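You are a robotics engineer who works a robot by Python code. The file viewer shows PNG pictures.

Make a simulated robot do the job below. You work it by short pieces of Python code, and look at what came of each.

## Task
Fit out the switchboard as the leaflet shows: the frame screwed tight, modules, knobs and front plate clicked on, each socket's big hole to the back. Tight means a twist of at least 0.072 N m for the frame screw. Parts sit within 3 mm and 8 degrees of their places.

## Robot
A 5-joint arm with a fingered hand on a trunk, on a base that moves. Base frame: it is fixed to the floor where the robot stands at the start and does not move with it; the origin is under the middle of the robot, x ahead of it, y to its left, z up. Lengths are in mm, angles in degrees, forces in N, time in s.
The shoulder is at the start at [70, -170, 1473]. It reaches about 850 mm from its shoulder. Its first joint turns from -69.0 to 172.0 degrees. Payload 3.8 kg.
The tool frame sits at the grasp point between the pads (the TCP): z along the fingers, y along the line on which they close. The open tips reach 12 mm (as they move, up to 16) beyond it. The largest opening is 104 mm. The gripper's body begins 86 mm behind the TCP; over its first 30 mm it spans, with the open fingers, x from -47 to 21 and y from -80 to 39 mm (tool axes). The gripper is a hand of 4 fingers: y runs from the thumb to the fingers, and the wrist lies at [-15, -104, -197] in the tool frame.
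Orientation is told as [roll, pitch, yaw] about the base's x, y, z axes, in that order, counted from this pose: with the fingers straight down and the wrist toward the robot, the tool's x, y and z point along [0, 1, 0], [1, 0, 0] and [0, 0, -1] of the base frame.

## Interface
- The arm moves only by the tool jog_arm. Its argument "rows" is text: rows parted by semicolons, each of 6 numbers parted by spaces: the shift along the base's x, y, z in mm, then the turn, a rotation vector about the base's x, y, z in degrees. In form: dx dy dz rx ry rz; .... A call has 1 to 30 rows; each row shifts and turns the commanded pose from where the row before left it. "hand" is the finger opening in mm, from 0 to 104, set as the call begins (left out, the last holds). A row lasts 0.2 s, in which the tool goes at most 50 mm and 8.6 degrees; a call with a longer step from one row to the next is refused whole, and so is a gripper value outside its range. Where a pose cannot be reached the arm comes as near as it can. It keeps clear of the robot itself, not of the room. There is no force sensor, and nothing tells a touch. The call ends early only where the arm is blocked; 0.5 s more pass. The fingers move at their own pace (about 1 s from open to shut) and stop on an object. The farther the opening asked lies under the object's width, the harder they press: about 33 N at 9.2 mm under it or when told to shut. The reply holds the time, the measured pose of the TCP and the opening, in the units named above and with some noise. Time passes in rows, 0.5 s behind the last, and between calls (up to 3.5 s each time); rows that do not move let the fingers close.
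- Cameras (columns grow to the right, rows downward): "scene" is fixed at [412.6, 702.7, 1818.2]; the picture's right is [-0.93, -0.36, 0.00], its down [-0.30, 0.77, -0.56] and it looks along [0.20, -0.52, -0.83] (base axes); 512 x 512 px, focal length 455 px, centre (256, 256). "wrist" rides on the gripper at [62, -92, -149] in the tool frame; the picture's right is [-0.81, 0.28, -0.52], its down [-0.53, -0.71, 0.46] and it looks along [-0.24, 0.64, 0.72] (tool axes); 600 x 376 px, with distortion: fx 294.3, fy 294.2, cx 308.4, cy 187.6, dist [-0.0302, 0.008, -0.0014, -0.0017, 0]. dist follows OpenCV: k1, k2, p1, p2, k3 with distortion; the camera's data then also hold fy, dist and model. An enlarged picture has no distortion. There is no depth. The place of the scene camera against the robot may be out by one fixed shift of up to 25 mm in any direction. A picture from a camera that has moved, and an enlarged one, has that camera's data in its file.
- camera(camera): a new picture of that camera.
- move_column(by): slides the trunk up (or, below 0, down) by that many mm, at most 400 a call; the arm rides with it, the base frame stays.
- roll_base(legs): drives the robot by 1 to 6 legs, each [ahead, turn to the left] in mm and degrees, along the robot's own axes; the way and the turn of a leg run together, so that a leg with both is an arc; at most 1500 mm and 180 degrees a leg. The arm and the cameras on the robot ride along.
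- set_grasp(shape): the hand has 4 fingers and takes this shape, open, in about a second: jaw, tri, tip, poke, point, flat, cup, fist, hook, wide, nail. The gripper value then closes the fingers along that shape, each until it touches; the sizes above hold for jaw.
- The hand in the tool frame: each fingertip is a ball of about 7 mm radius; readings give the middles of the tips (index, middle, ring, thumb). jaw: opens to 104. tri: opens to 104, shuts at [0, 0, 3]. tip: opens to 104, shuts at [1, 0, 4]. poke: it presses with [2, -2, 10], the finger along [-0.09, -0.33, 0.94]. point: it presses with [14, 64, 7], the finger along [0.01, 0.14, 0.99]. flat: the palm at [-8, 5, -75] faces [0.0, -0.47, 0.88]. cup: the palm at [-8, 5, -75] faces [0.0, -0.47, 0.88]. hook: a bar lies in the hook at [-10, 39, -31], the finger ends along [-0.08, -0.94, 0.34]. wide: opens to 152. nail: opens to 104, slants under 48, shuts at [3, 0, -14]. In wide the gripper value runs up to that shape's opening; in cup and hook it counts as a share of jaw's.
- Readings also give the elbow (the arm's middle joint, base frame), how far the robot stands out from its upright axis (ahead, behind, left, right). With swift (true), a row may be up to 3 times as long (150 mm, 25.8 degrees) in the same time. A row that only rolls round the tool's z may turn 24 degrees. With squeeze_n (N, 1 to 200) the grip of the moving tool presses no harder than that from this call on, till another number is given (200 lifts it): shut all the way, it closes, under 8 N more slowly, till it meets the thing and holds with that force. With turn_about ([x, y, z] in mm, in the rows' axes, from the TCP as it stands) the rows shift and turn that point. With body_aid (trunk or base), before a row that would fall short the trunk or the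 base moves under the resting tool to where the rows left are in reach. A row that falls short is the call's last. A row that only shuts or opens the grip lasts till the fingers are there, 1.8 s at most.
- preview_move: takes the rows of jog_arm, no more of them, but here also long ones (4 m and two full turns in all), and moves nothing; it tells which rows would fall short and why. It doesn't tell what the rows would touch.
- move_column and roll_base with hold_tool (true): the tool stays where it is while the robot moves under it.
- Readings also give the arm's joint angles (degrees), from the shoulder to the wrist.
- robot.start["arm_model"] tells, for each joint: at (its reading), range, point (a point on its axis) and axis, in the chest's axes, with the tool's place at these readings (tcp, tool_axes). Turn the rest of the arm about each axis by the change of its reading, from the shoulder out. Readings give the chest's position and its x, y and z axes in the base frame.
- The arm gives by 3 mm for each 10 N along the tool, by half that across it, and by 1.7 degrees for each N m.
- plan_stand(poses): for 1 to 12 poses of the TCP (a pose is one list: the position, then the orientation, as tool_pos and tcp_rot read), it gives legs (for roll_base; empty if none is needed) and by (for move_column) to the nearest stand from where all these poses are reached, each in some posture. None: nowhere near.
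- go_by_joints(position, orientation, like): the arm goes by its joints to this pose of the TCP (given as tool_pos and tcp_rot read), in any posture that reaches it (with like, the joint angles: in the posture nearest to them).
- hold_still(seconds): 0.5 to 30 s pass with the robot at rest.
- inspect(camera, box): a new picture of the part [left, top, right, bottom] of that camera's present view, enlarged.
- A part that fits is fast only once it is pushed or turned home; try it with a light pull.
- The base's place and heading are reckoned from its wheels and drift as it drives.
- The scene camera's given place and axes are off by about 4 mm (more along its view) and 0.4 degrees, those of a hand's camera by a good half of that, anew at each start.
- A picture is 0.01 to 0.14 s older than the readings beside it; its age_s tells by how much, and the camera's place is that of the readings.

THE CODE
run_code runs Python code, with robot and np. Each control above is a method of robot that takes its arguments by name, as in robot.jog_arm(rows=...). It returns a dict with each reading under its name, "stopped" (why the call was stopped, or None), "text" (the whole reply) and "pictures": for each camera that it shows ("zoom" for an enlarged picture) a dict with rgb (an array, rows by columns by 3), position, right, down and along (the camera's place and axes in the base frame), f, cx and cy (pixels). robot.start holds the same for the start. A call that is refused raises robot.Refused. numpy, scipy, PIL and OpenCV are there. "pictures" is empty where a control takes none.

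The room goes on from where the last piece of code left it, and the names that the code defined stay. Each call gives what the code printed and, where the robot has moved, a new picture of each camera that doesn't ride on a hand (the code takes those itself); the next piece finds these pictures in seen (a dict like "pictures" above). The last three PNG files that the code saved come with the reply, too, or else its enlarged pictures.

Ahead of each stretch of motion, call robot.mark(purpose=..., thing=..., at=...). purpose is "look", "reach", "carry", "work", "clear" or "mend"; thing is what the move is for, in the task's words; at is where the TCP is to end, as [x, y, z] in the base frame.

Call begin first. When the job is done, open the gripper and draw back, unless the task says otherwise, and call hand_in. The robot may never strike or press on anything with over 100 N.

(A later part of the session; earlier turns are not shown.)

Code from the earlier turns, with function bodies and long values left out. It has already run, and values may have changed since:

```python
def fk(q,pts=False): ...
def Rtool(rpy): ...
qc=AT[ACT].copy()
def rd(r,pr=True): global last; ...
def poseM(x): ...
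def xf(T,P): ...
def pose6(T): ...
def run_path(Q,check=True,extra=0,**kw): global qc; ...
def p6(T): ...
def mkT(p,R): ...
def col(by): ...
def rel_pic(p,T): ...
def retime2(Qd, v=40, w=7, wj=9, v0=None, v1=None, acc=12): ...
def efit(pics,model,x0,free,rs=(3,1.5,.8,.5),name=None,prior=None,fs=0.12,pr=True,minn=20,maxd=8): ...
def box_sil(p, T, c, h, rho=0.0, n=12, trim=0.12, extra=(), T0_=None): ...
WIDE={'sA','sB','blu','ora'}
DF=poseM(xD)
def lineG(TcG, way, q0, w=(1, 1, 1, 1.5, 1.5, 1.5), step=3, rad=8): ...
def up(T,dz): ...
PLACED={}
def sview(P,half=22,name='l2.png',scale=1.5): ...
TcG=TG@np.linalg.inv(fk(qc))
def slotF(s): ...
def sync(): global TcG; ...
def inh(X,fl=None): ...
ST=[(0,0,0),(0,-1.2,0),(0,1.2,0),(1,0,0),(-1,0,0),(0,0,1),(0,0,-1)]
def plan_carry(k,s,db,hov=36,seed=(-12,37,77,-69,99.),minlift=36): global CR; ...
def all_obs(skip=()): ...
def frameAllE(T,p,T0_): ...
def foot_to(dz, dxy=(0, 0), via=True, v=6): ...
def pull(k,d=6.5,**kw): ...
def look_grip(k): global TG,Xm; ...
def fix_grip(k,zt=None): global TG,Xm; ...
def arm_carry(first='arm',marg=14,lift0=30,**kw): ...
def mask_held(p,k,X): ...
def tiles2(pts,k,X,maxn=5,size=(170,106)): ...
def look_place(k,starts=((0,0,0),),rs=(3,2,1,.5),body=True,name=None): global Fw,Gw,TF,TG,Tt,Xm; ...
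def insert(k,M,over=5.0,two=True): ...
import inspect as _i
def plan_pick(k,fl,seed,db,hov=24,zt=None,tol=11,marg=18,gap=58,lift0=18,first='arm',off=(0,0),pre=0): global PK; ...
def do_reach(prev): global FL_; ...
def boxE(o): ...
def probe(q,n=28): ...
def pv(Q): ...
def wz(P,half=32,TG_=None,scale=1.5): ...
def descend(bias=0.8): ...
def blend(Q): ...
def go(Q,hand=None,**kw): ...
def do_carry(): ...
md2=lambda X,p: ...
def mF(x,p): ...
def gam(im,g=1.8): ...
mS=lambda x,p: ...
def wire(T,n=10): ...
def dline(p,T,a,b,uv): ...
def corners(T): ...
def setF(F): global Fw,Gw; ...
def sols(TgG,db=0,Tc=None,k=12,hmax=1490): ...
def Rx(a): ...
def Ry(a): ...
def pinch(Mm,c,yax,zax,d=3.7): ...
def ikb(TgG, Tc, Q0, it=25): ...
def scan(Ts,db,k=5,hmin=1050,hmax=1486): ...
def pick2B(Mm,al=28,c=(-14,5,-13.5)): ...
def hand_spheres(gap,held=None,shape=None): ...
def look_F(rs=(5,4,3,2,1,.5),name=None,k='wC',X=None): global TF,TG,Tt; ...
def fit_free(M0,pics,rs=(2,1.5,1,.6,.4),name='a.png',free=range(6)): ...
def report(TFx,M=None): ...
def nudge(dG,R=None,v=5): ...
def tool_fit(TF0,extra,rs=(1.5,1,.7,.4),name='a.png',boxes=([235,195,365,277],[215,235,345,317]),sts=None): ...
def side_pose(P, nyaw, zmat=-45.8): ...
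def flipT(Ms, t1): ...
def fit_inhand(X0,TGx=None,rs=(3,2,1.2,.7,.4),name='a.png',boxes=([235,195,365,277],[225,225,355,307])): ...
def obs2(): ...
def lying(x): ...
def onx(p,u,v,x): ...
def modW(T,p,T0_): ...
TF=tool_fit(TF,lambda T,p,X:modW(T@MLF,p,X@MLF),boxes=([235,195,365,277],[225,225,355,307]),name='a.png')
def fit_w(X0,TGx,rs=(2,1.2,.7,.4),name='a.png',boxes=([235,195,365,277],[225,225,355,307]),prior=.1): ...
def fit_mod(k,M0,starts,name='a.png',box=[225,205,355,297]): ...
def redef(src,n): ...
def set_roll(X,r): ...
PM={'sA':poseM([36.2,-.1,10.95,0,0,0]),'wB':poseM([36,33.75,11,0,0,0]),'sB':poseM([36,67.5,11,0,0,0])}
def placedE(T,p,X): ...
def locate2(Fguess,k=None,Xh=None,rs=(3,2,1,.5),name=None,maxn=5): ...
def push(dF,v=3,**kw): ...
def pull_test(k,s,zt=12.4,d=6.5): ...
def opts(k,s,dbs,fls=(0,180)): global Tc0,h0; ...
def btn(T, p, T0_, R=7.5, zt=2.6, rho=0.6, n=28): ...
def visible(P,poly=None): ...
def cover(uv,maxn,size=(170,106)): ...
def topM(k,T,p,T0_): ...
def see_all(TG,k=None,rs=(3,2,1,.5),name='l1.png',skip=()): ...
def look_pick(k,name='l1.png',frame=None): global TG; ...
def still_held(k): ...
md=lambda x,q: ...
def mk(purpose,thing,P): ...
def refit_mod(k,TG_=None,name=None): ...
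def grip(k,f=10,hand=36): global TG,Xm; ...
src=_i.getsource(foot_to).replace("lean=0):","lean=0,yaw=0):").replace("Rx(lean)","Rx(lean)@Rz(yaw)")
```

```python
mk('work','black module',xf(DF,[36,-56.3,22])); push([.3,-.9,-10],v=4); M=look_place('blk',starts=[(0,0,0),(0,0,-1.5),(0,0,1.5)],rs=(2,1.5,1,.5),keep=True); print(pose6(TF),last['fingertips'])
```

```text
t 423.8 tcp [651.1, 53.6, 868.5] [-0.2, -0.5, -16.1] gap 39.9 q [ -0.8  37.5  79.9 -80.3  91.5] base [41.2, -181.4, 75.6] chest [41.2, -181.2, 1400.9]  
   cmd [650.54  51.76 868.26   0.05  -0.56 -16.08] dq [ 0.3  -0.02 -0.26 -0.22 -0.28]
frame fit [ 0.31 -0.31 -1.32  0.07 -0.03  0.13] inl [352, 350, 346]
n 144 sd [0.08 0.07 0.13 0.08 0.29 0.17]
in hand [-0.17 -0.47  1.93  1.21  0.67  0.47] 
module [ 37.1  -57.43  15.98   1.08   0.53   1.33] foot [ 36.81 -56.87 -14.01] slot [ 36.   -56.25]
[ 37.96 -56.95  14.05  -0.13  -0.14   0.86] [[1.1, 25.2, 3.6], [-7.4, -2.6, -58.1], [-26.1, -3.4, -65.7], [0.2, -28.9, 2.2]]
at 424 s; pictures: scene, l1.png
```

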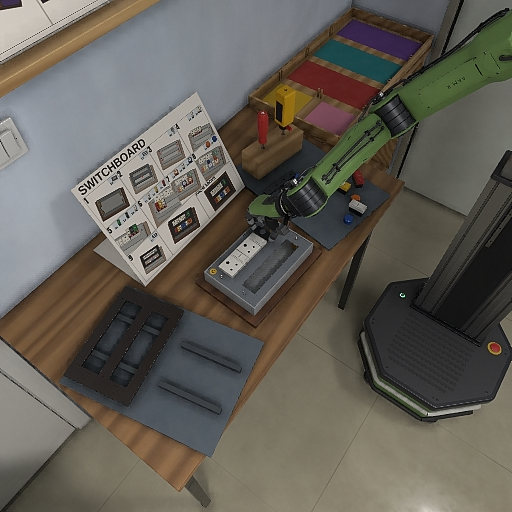

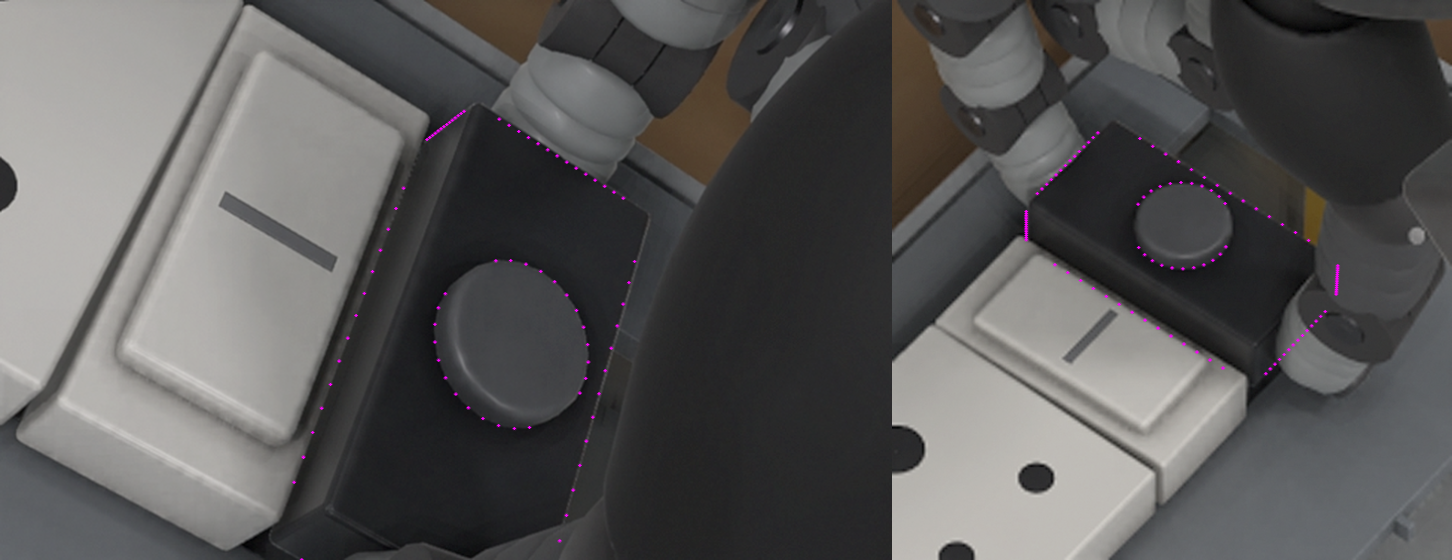

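```python
def to_top(k,s,M,top=2.6,gap=0):
    P=slotF(s)[:3,3]; z=M[2,3]+top+11.5+1.5; d=np.array([P[0]+.6,P[1]-.4,z])-TF[:3,3]; sync(); A=TcG@fk(qc); B=A.copy(); B[:3,3]+=DF[:3,:3]@(d+[0,0,1]); B[:3,:3]=DF[:3,:3]@Rtool([0,0,0])
    Qr=retime2(lineG(TcG,[B],qc,step=1,rad=1),v=8,w=3,v0=3,v1=4); run_path(np.vstack([[Qr[0]],Qr]),hand=54,squeeze_n=10); rd(robot.jog_arm(rows='0 0 0 0 0 0',hand=gap)); look_F(rs=(3,2,1,.5)); print(last['fingertips'])
    S0=slotF(s); return fit_mod(k,up(S0,3),[M,up(S0,2.5),S0])
Mc=to_top('blk','B5',M)
```

```text
t 426.1 tcp [649.2, 53.3, 885.6] [0.0, -1.4, -17.1] gap 53.7 q [ -1.2  38.4  83.6 -84.2  92.5] base [41.2, -181.4, 75.6] chest [41.8, -181.2, 1400.9]  
   cmd [650.17  52.93 886.77  -0.28  -1.54 -17.15] dq [-0.05 -0.09  0.03  0.21  0.05]
t 428.8 tcp [649.3, 53.0, 885.4] [-0.1, -1.4, -17.1] gap 0.0 q [ -1.2  38.4  83.5 -84.1  92.5] base [41.2, -181.4, 75.6] chest [41.8, -181.2, 1400.9]  
frame fit [-0.23 -0.21 -0.13  0.03  0.08  0.03] inl [388, 387, 384]
TF [ 36.18 -56.37  30.77  -0.14  -1.12  -0.06]
[[2.2, 2.3, 3.7], [-9.0, -4.1, -47.6], [-25.5, -7.2, -57.4], [-0.1, -8.5, 3.1]]
blk 99 [ 35.86 -56.97  16.89   1.19  -0.68   1.48]
at 431 s; pictures: scene, a.png
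```

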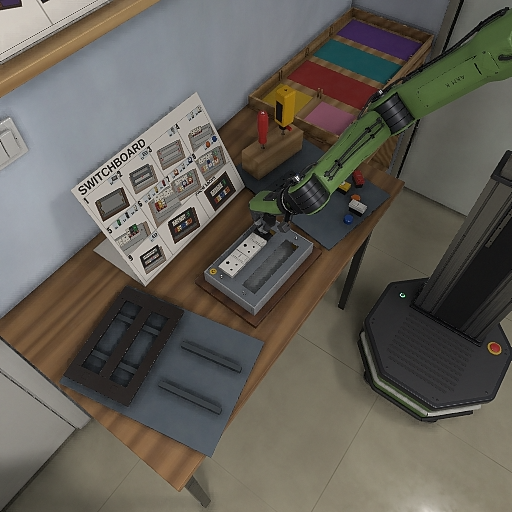

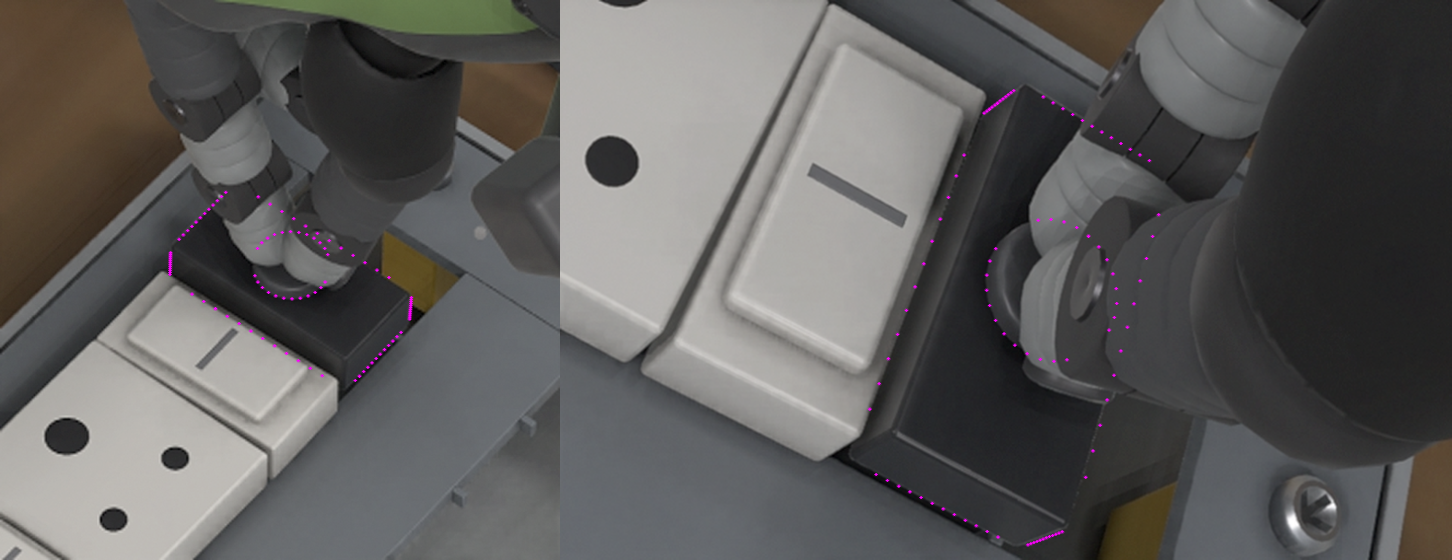

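```python
def press(k,s,top=2.6,over=8):
    P=slotF(s)[:3,3]; tp=np.array(last['fingertips'])[[0,3]]; c=xf(TF,tp.mean(0)); d1=np.r_[P[:2]-c[:2],0]; d2=d1+[.15*over,-.3*over,11+top+10.7-over-TF[2,3]]
    sync(); A=TcG@fk(qc); W=[mkT(DF[:3,:3]@d,np.eye(3))@A for d in([d1] if np.linalg.norm(d1)>1.2 else [])+[d2]]
    run_path(retime2(lineG(TcG,W,qc,step=.7,rad=1.5),v=4,w=3,v0=4,v1=2.5)); look_F(rs=(3,2,1,.5)); print(last['fingertips']); S0=slotF(s); return fit_mod(k,up(S0,1),[up(S0,2),S0])
Mc=press('blk','B5')
```

```text
t 432.9 tcp [650.6, 53.4, 878.0] [0.4, -1.1, -16.9] gap 0.0 q [ -1.   38.1  81.4 -81.7  92.4] base [41.2, -181.3, 75.6] chest [38.9, -180.7, 1402.0]  
   cmd [650.71  49.63 873.54  -0.    -1.03 -16.98] dq [ 0.25  0.21  0.8  -0.66 -0.14]
frame fit [ 0.43 -1.11  0.97 -0.05 -0.08 -0.07] inl [384, 376, 371]
TF [ 37.81 -56.01  22.92   0.32  -0.77   0.13]
[[2.4, 4.3, 4.5], [-7.9, -2.4, -56.3], [-25.0, -4.8, -64.4], [-2.4, -4.7, 4.1]]
blk 79 [ 36.38 -56.88  10.84  -0.33   0.6    0.4 ]
at 433 s; pictures: scene, a.png
```

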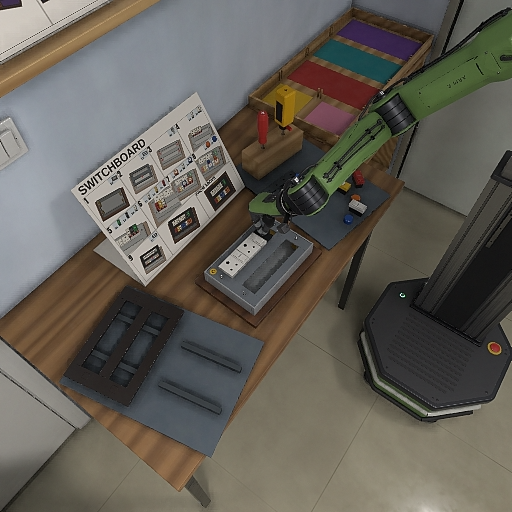

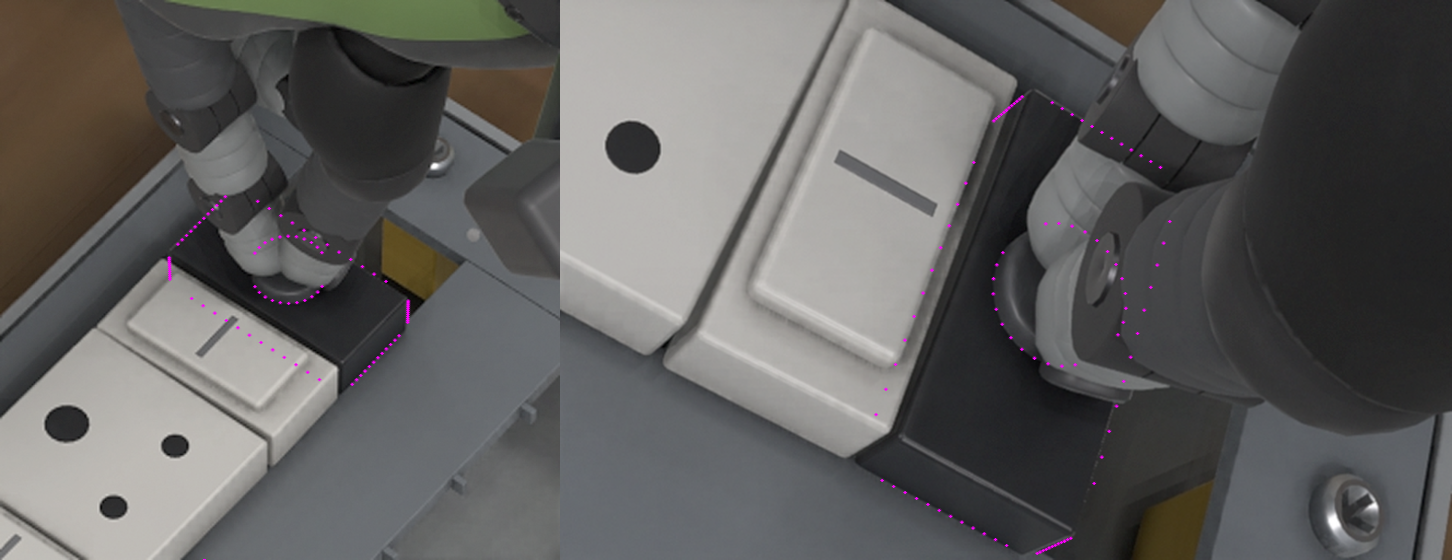

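```python
src=_i.getsource(pull_test).replace("np.vstack([[Qr[0]],Qr])","np.vstack([[Qr[0]]*3,Qr])"); redef(src,'pt2')
def unpress(over=8):
    push([-.15*over,.3*over,over+3],v=6); look_F(rs=(3,2,1,.5))
unpress(); Mc=pull_test('blk','B5')
```

```text
t 434.1 tcp [650.8, 51.7, 882.9] [-0.4, -1.4, -17.1] gap 0.0 q [ -1.3  38.4  82.8 -83.4  92.5] base [41.2, -181.4, 75.6] chest [40.8, -181.1, 1401.0]  
   cmd [651.6   55.5  887.9    0.15  -1.62 -16.88] dq [-0.41 -0.2  -0.51  0.43  0.18]
frame fit [0.33 3.49 0.27 0.04 0.03 0.03] inl [397, 392, 321, 225, 221, 218, 216]
TF [ 38.08 -57.9   27.15  -0.19  -1.05  -0.06]
t 439.2 tcp [650.6, 52.8, 868.9] [0.2, -0.3, -17.0] gap 52.8 q [ -0.7  37.3  79.9 -80.6  92.3] base [41.2, -181.4, 75.6] chest [40.7, -181.2, 1401.1]  
   cmd [649.19  52.94 867.88  -0.01  -0.28 -16.97] dq [-0.19  0.04  0.2   0.06  0.21]
frame fit [-0.73 -1.6  -0.93  0.03  0.05  0.03] inl [373, 368, 366]
TF [ 36.88 -57.21  13.01   0.16  -0.04  -0.02]
t 440.5 tcp [650.7, 53.0, 868.7] [0.2, -0.3, -17.0] gap 41.3 q [ -0.6  37.3  79.8 -80.6  92.3] base [41.2, -181.4, 75.6] chest [40.7, -181.1, 1401.1]  
[[0.1, 27.5, 4.1], [-9.0, -2.7, -51.9], [-25.2, -6.9, -60.2], [-0.8, -28.6, 3.2]]
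t 441.6 tcp [651.1, 54.1, 874.7] [0.1, -0.9, -17.1] gap 35.6 q [ -0.8  37.7  81.  -81.7  92.4] base [41.2, -181.4, 75.6] chest [40.5, -181.1, 1401.1]  
   cmd [649.2   53.14 874.69   0.09  -0.76 -17.09] dq [ 0.04 -0.02 -0.15  0.16 -0.04]
[[1.4, 22.7, 3.2], [-8.8, -2.9, -55.1], [-26.2, -4.5, -62.2], [-0.1, -23.7, 1.5]]
frame fit [-0.74 -1.    0.94  0.04 -0.04 -0.  ] inl [405, 404, 402]
TF [ 37.48 -56.13  19.61   0.21  -0.35  -0.09]
blk 100 [ 36.7  -57.02  10.15   2.07   0.24   0.28]
at 442 s; pictures: scene, a.png
```

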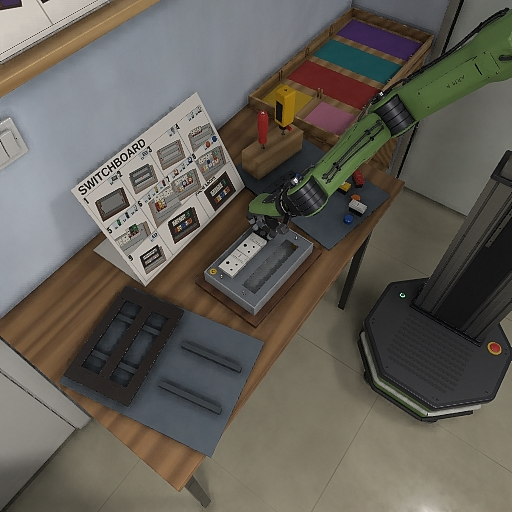

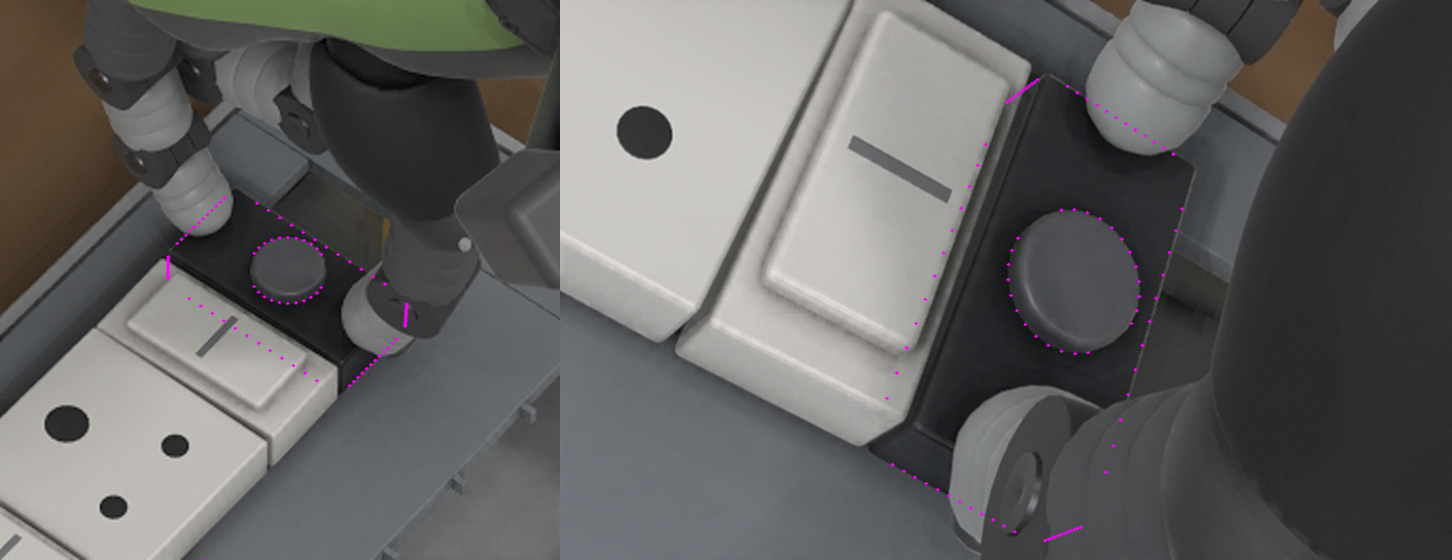

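```python
PLACED['blk']=slotF('B5'); frameAllE.c.clear(); opts('grn','B6',(-20,0),fls=(0,))
P=plan_pick('grn',0,[-48,46,89,-55,127],0,hov=24)
```

```text
-20 [-43  44  86 -56 122] h1451 m23 | [ -1  37  80 -81  92] h1397 m34
0 [-48  46  89 -55 127] h1440 m18 | [ -4  37  81 -78  94] h1413 m36
[ -1.  38.  81. -82.  92.] [ 27. -63.  58.] [ 0.1 -0.3 -3.2]
[ -9.  40.  85. -80.  98.] [  30. -104.   46.] [ 0.4 -2.  -3.4]
[-18.  42.  90. -77. 103.] [  33. -149.   41.] [ 0.3 -3.7 -2.3]
[-27.  45.  94. -75. 109.] [  33. -195.   34.] [-0.3 -4.4 -1.3]
[-34.  46.  94. -71. 114.] [  35. -238.   22.] [-0.8 -4.1 -1.9]
[-40.  48.  95. -67. 119.] [  38. -274.   16.] [-0.9 -3.6 -2.1]
[-46.  50.  97. -64. 123.] [  37. -299.   18.] [-0.8 -2.8 -0.9]
[-51.  52.  97. -61. 127.] [  37. -323.   17.] [-0.3 -1.7 -1.5]
[-53.  51.  94. -58. 132.] [  41. -351.    7.] [ 0.7 -1.  -5.9]
[-53.  51.  94. -58. 132.] [  41. -351.    7.] [ 0.7 -1.  -5.9]
{'box': 24, 'wD': 20, 'grn': 10, 'yel': 19, 'blu': 18, 'ora': 27, 'pblk': 26}
down {'grn': 10, 'yel': 19, 'blu': 29, 'ora': 27}
pre 38.8 post 0.0 ideal 38.8 pick [-48.  46.  89. -55. 127.] hover [-53.  51.  94. -58. 132.] [  40.82 -351.05    6.74    0.71   -1.03   -5.87] grasp [  40.99 -350.93  -17.1     0.01   -0.01   -6.31]
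at 442 s; pictures: none, as the robot has not moved
```

```python
do_reach('black module'); look_pick('grn')
def meas_placed(k,name='a.png',z=11):
    S0=PLACED[k]; p=rel_pic(sview(xf(DF@S0,[0,0,-3]),half=15,name=None,scale=2),DF); x0=p6(S0)
    w=22.2 if k in WIDE else 10.95
    def md(x,q):
        T=poseM(x); return np.vstack([box_sil(q,T,np.array([0,0,-5.5]),[22.5,w,5.5],.8,n=20,T0_=S0,extra='top')]+topM(k,T,q,S0))
    x=efit([p],md,x0,(0,1,5),rs=(1,.7,.5),name=name); PM[k]=poseM(x)
meas_placed('blk')
```

```text
t 442.6 tcp [650.6, 53.5, 873.3] [0.2, -0.8, -17.1] gap 57.7 q [ -0.8  37.7  80.9 -81.7  92.4] base [41.2, -181.4, 75.6] chest [40.6, -181.1, 1401.1]  
t 443.7 tcp [651.9, 53.2, 911.5] [-0.1, -0.8, -17.1] gap 57.6 q [ -0.8  37.8  81.2 -82.   92.4] base [41.2, -181.4, 75.6] chest [42.2, -180.8, 1437.6]  
t 446.2 tcp [594.9, -229.5, 861.4] [1.0, -1.2, -19.6] gap 57.6 q [-53.1  50.9  94.6 -57.4 132.7] base [41.2, -181.4, 75.6] chest [41.7, -181.0, 1437.6]  
   cmd [ 595.29 -229.41  859.36    0.71   -1.44  -19.68] dq [-0.53  0.38  0.17  0.5   0.54]
['wD', 'grn', 'yel', 'blu', 'ora'] fit [ 0.23  0.66 -1.13  0.14  0.4  -0.14] [526, 524, 524]
read [  43.26 -350.74    4.27    1.04   -0.81   -5.73] 
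seen [  42.98 -351.39    5.4     0.94   -1.22   -5.59] 
goal [  40.99 -350.93  -17.1     0.      0.     -6.31]
fit [ 36.21 -56.55  11.     0.     0.     0.55] n 102 inl 101 rms 0.120 sd [0.02 0.04 0.19]
at 446 s; pictures: scene, l1.png, a.png
```

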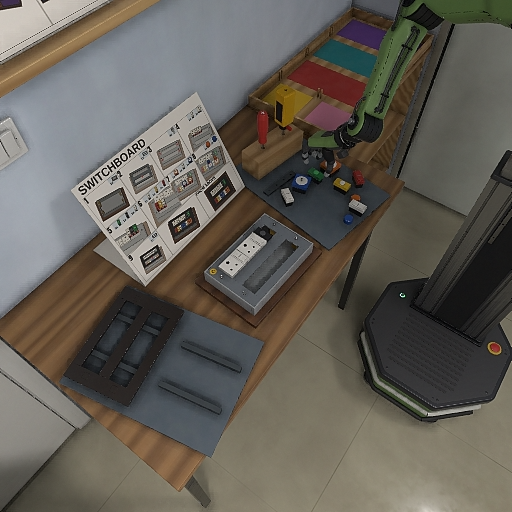

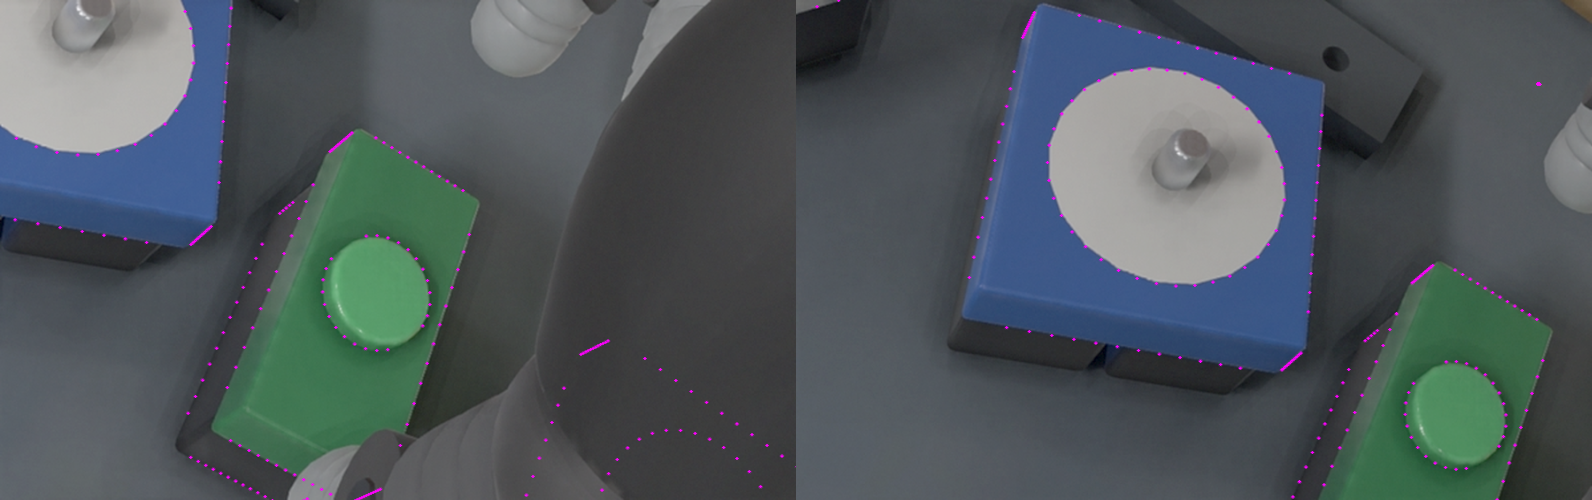

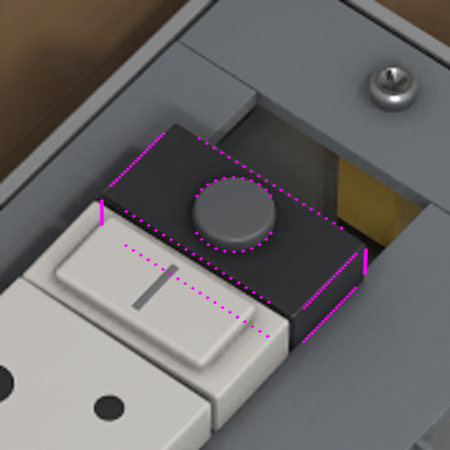

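```python
descend(0.8); look_grip('grn')
```

```text
end [  40.95 -350.95  -17.94    0.15   -0.26   -6.22]
t 447.3 tcp [592.4, -229.7, 837.0] [0.0, -0.3, -20.0] gap 57.6 q [-48.   46.5  89.4 -55.7 126.9] base [41.2, -181.4, 75.6] chest [41.8, -180.9, 1437.6]  
   cmd [ 593.51 -229.04  836.92    0.13   -0.29  -20.13] dq [ 0.07  0.    0.07 -0.08 -0.2 ]
['wD', 'grn', 'yel', 'blu', 'ora'] fit [-1.78  0.54 -1.5   0.16  0.27 -0.17] [588, 587, 585]
read [  38.81 -350.16  -19.36    0.17    0.15   -6.19] 
seen [  40.67 -350.74  -17.85    0.04   -0.14   -6.03] 
goal [  40.99 -350.93  -17.1     0.      0.     -6.31]
n 118 sd [0.12 0.08 0.22 0.14 0.04 0.13]
by neighbours [ 0.34 -0.15  2.35 -0.04  0.14 -0.29] own [ 0.21 -0.33  2.21  0.68  0.14  0.13]
at 447 s; pictures: scene, l1.png
```

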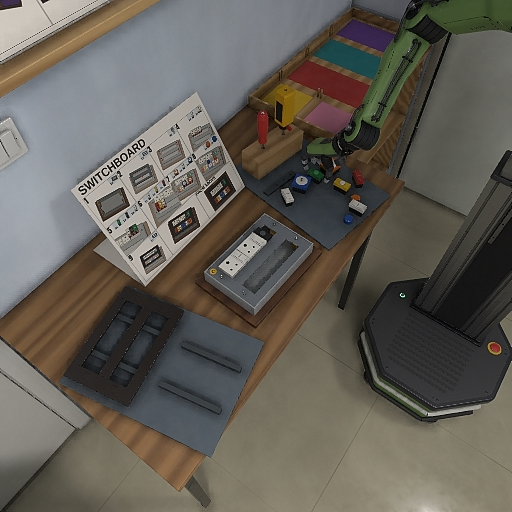

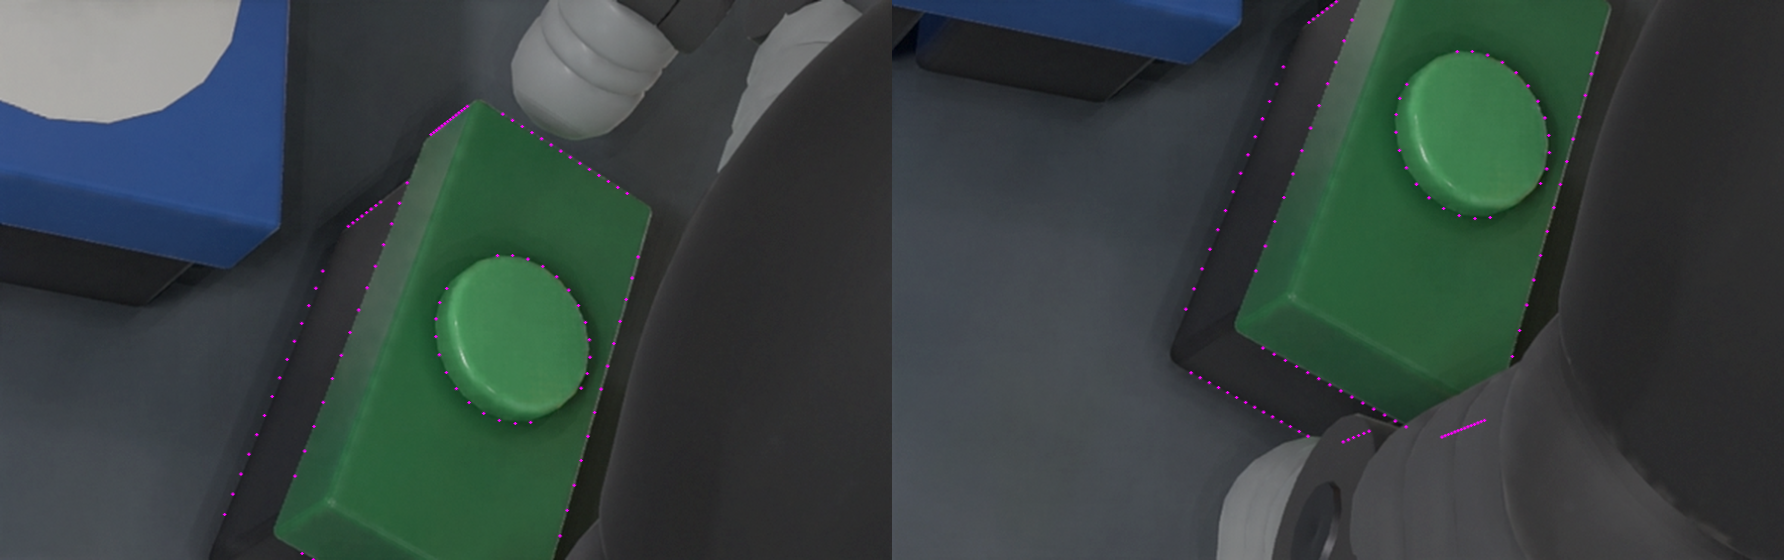

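```python
grip('grn'); plan_carry('grn','B6',0,minlift=46); arm_carry('arm',marg=18,lift0=46)
```

```text
t 448.8 tcp [592.6, -230.0, 837.3] [0.0, -0.3, -20.0] gap 40.0 q [-48.1  46.5  89.4 -55.7 127. ] base [41.2, -181.4, 75.6] chest [41.7, -180.9, 1437.6]  
[[1.5, 24.8, 3.6], [-7.8, -3.9, -52.0], [-24.8, -7.0, -60.2], [0.1, -29.3, 2.9]]
['wD', 'yel', 'blu', 'ora'] fit [-1.81  0.45 -1.49  0.09 -0.03 -0.1 ] [422, 421, 419]
n 181 sd [0.06 0.05 0.1  0.16 0.15 0.11]
in hand [-1.42  0.18  2.93  0.81  0.04  0.84] [  38.77 -350.46  -14.65    0.87    0.17   -5.26]
lift 45.0 then -52.3 h place 1412 [ -4.  38.  84. -83.  95.] [ 26.82 -85.84  43.92  -0.94  -1.    -4.  ]
[-48.  46.  89. -56. 127.] [  41. -351.   27.] [ 0.1  0.1 -6.1]
[-45.  47.  92. -60. 123.] [  40. -313.   39.] [-0.2 -1.1 -3. ]
[-40.  47.  93. -64. 118.] [  37. -274.   48.] [-0.  -2.  -1.1]
[-34.  46.  93. -67. 114.] [  34. -236.   56.] [ 0.4 -2.6 -0.3]
[-28.  44.  92. -71. 109.] [  32. -201.   64.] [ 0.6 -3.1 -0.2]
[-22.  43.  91. -74. 105.] [  31. -168.   74.] [ 0.5 -3.2 -0.7]
[-16.  41.  89. -77. 102.] [  29. -138.   82.] [ 0.4 -2.8 -1.7]
[-10.  40.  87. -80.  98.] [  28. -110.   89.] [ 0.  -2.  -2.9]
[ -4.  38.  84. -83.  95.] [ 27. -86.  96.] [-0.9 -1.  -4. ]
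[ -4.  38.  84. -83.  95.] [ 27. -86.  96.] [-0.9 -1.  -4. ]
{'blu': 17, 'ora': 29}
at 449 s; pictures: scene, l1.png
```

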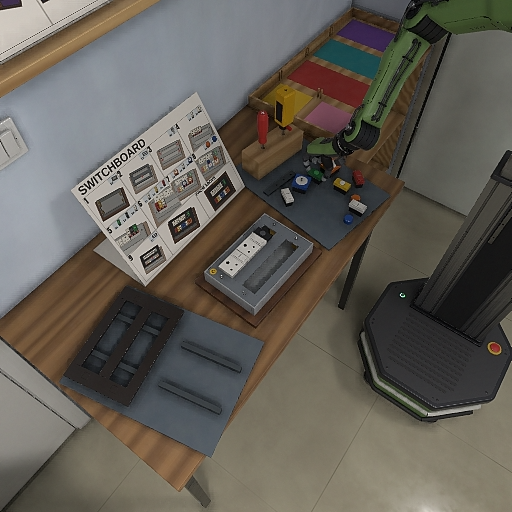

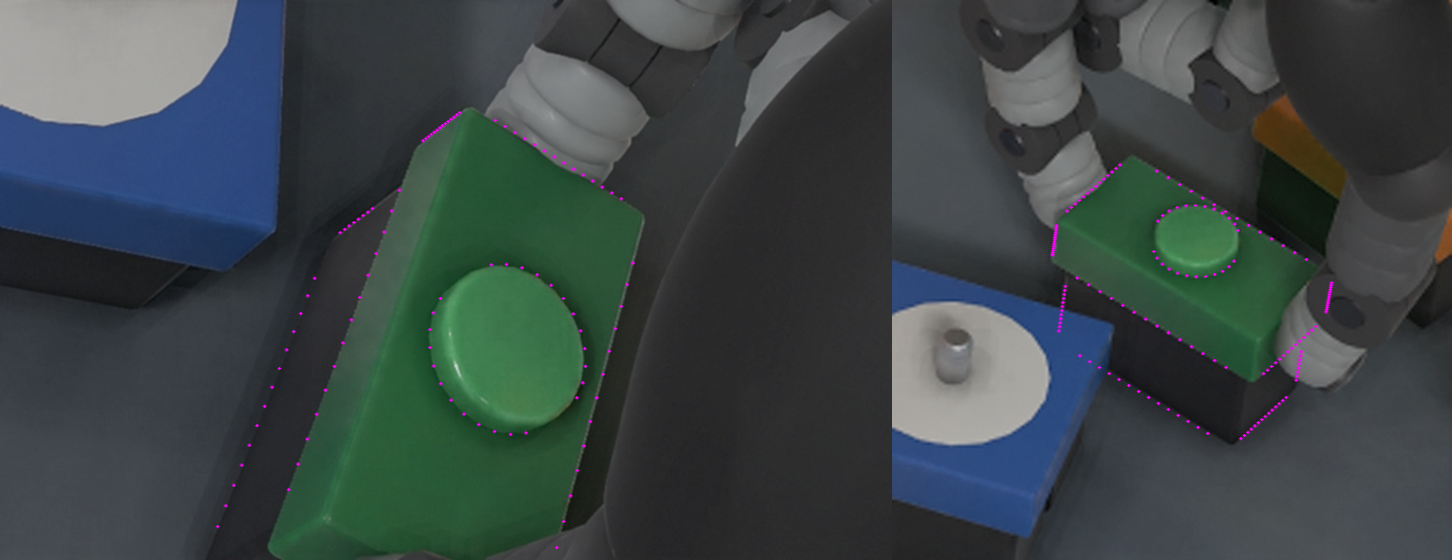

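```python
do_carry(); M=look_place('grn',starts=ST,rs=(5,4,3,2,1,.5),name='a.png')
```

```text
t 449.9 tcp [592.5, -228.3, 881.4] [0.0, -0.2, -20.1] gap 39.9 q [-47.5  46.   88.7 -55.4 126.4] base [41.2, -181.4, 75.6] chest [40.9, -180.7, 1484.5]  
n 120 sd [0.12 0.08 0.19 0.15 0.17 0.11]
held [ 0.62 -0.68 -1.14  0.19  0.72 -0.92]
t 452.7 tcp [642.1, 32.2, 954.3] [-0.8, -1.5, -18.0] gap 39.9 q [ -4.4  38.4  83.7 -83.   94.7] base [41.2, -181.4, 75.6] chest [40.8, -180.4, 1484.5]  
   cmd [642.02  32.04 952.3   -0.98  -1.42 -17.95] dq [ 0.01  0.1   0.16 -0.14  0.03]
n 136 sd [0.13 0.09 0.2  0.12 0.2  0.1 ]
held [ 0.41 -0.52 -0.95 -0.28  0.31 -0.74]
t 453.9 tcp [642.3, 32.1, 902.7] [-0.8, -1.3, -18.0] gap 39.9 q [ -4.5  38.3  83.6 -82.7  94.9] base [41.2, -181.4, 75.6] chest [40.5, -180.1, 1435.0]  
frame fit [ 0.97 -0.07 -0.67  0.03  0.16 -0.11] inl [391, 383, 383]
n 191 sd [0.07 0.05 0.1  0.14 0.14 0.1 ]
in hand [-1.02 -0.34  1.99  0.85  0.4  -0.04] 
module [ 34.64 -79.81  48.65   0.08  -0.72  -1.02] foot [ 35.02 -79.77  18.65] slot [ 36.   -78.75]
at 454 s; pictures: scene, a.png, l1.png
```

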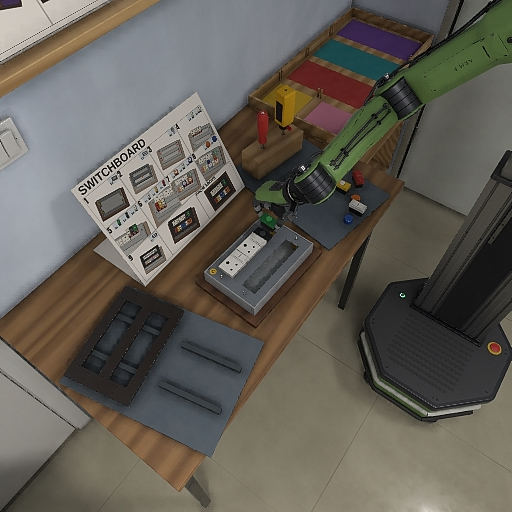

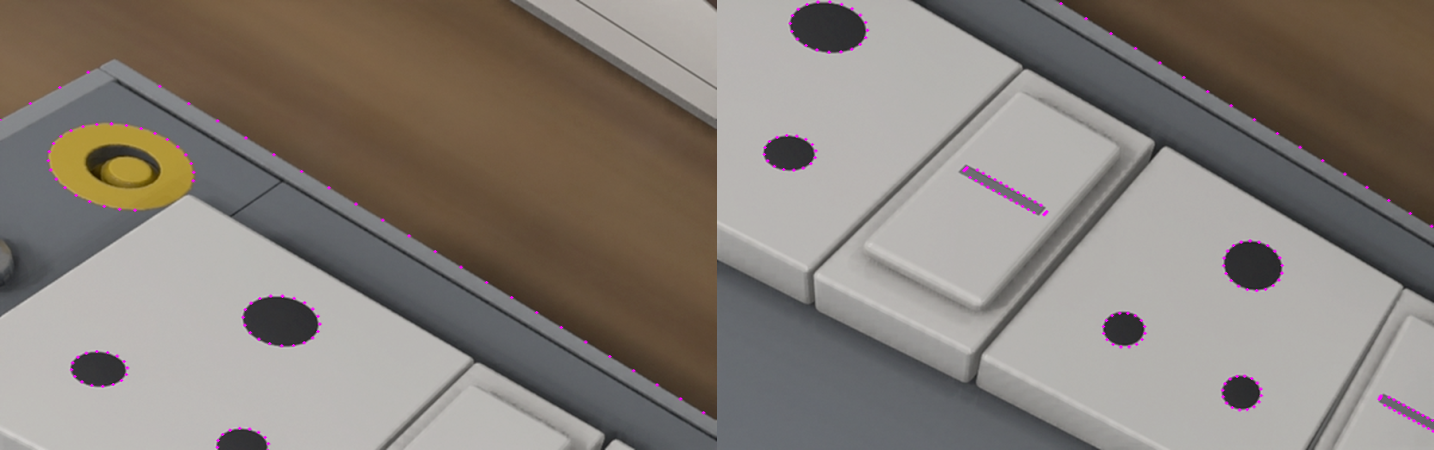

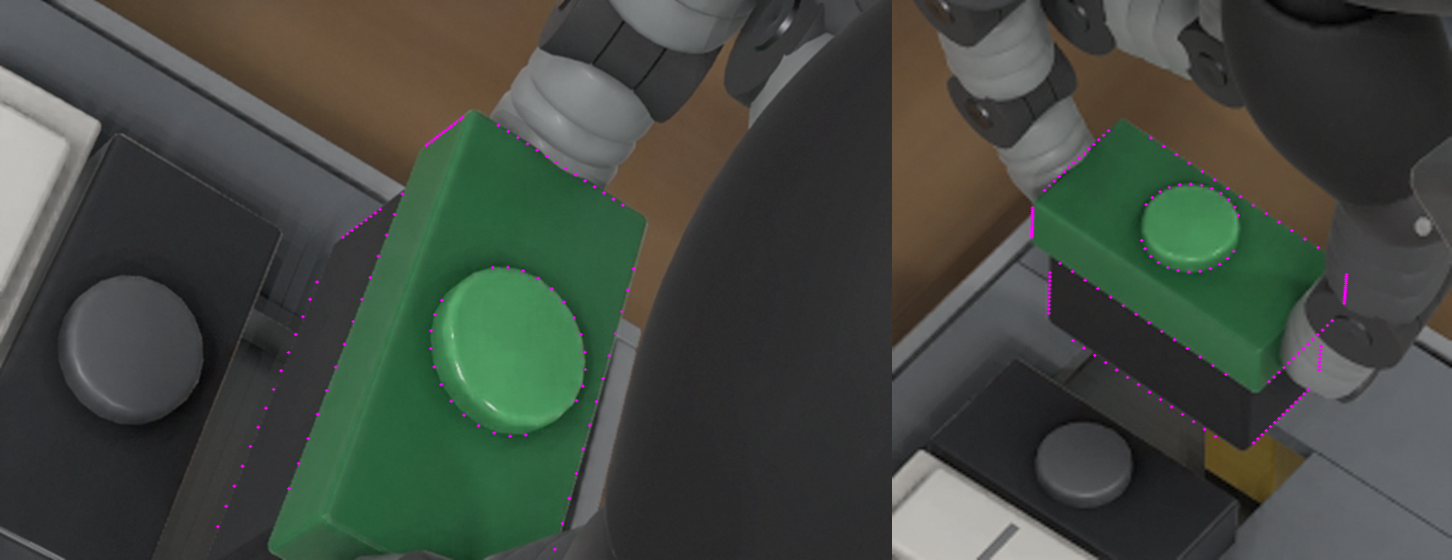

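```python
foot_to(22,(0,0),lean=1,yaw=.3); M=look_place('grn',starts=ST,rs=(2,1.5,1,.5),keep=True)
```

```text
end module [ 36.07 -79.28  33.     1.02   0.13   0.3 ]
t 455.0 tcp [644.4, 31.9, 886.4] [-0.2, -0.5, -16.6] gap 39.9 q [ -4.4  37.6  80.5 -78.4  94.1] base [41.2, -181.4, 75.6] chest [40.7, -179.9, 1435.0]  
   cmd [643.39  33.   886.94   0.18  -0.56 -16.68] dq [ 0.23  0.01 -0.25 -0.27 -0.38]
frame fit [-0.81  0.51  1.56 -0.08 -0.    0.03] inl [346, 343, 341]
n 151 sd [0.08 0.06 0.12 0.08 0.22 0.12]
in hand [-0.96 -0.35  1.97  0.85  0.55 -0.06] 
module [ 36.54 -79.09  32.87   0.71   0.31   0.28] foot [ 36.38 -78.72   2.87] slot [ 36.   -78.75]
at 455 s; pictures: scene, l1.png
```

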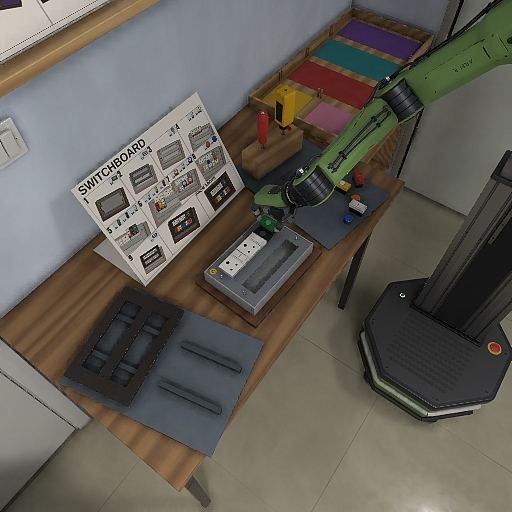

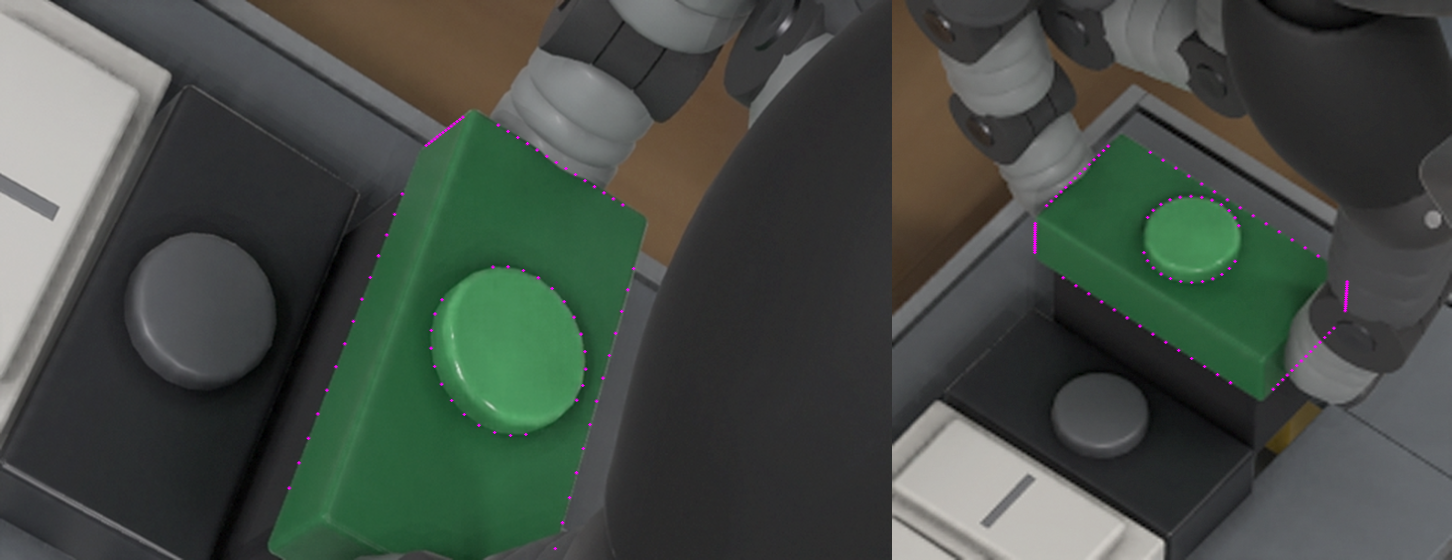

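```python
col(-8.5); M=look_place('grn',starts=ST,rs=(2,1.5,1,.5),keep=True)
def capgap(M,nb,k):
    w=22.2 if k in WIDE else 10.95; wn=22.2 if nb in WIDE else 10.95; N=PM.get(nb,PLACED[nb]); N=poseM(np.r_[N[:3,3],0,0,(p6(N)[5]+90)%180-90])
    return (-wn-xf(np.linalg.inv(N),xf(M,np.array([[-22.5,w,-11],[22.5,w,-11.]])))[:,1]).round(2)
print(capgap(M,'blk','grn'))
```

```text
t 455.9 tcp [644.1, 33.0, 876.3] [-0.2, -0.6, -16.6] gap 37.4 q [ -4.5  37.6  80.9 -78.7  94.1] base [41.2, -181.4, 75.6] chest [41.9, -180.5, 1424.6]  
frame fit [ 0.16 -0.02 -1.37 -0.01  0.02 -0.03] inl [340, 336, 336]
n 140 sd [0.08 0.06 0.13 0.08 0.25 0.15]
in hand [-1.13 -0.47  2.01  0.85  0.71 -1.02] 
module [ 35.74 -78.88  24.53   0.67   0.4   -0.71] foot [ 35.54 -78.53  -5.47] slot [ 36.   -78.75]
[-0.19  0.8 ]
at 456 s; pictures: scene, l1.png
```

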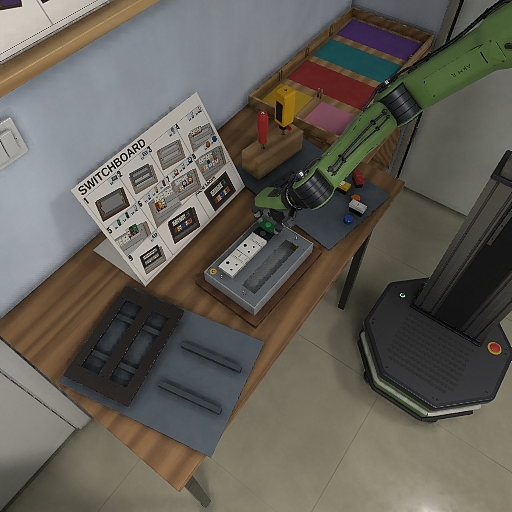

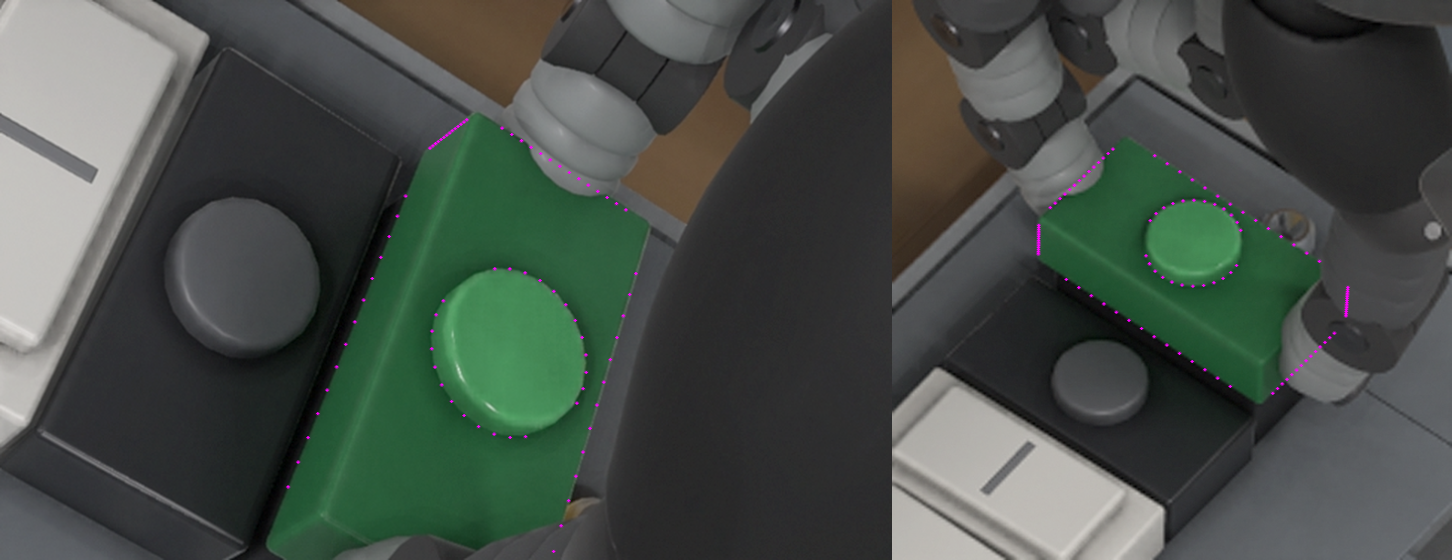

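```python
print(last['fingertips']); foot_to(12.3,(0,-.15),lean=1.2,yaw=.6,v=4); M=look_place('grn',starts=ST,rs=(2,1.5,1,.5),keep=True); print(capgap(M,'blk','grn'),last['fingertips'])
```

```text
[[-0.6, 23.1, 2.8], [-8.6, -1.7, -58.9], [-24.6, -3.1, -66.3], [0.2, -28.0, 3.0]]
end module [ 36.14 -79.54  23.29   1.23   0.26   0.61]
t 456.8 tcp [644.0, 31.6, 877.0] [0.5, -0.8, -15.4] gap 37.5 q [ -5.6  37.9  81.6 -77.2  94.2] base [41.2, -181.4, 75.6] chest [41.7, -180.6, 1424.7]  
   cmd [644.35  31.39 876.77   0.3   -0.76 -15.32] dq [-0.15  0.03  0.22 -0.01  0.2 ]
frame fit [-0.27  0.13 -0.54  0.03 -0.04  0.03] inl [352, 352, 348]
n 158 sd [0.06 0.05 0.11 0.11 0.25 0.14]
in hand [-0.79 -0.07  2.21  0.89  1.76 -0.96] 
module [ 36.23 -79.57  23.69   1.45   1.31   0.67] foot [ 35.54 -78.82  -6.29] slot [ 36.   -78.75]
[0.89 0.8 ] [[-0.2, 24.0, 3.7], [-9.5, -2.8, -55.4], [-25.2, -4.5, -62.9], [0.2, -28.0, 3.0]]
at 457 s; pictures: scene, l1.png
```

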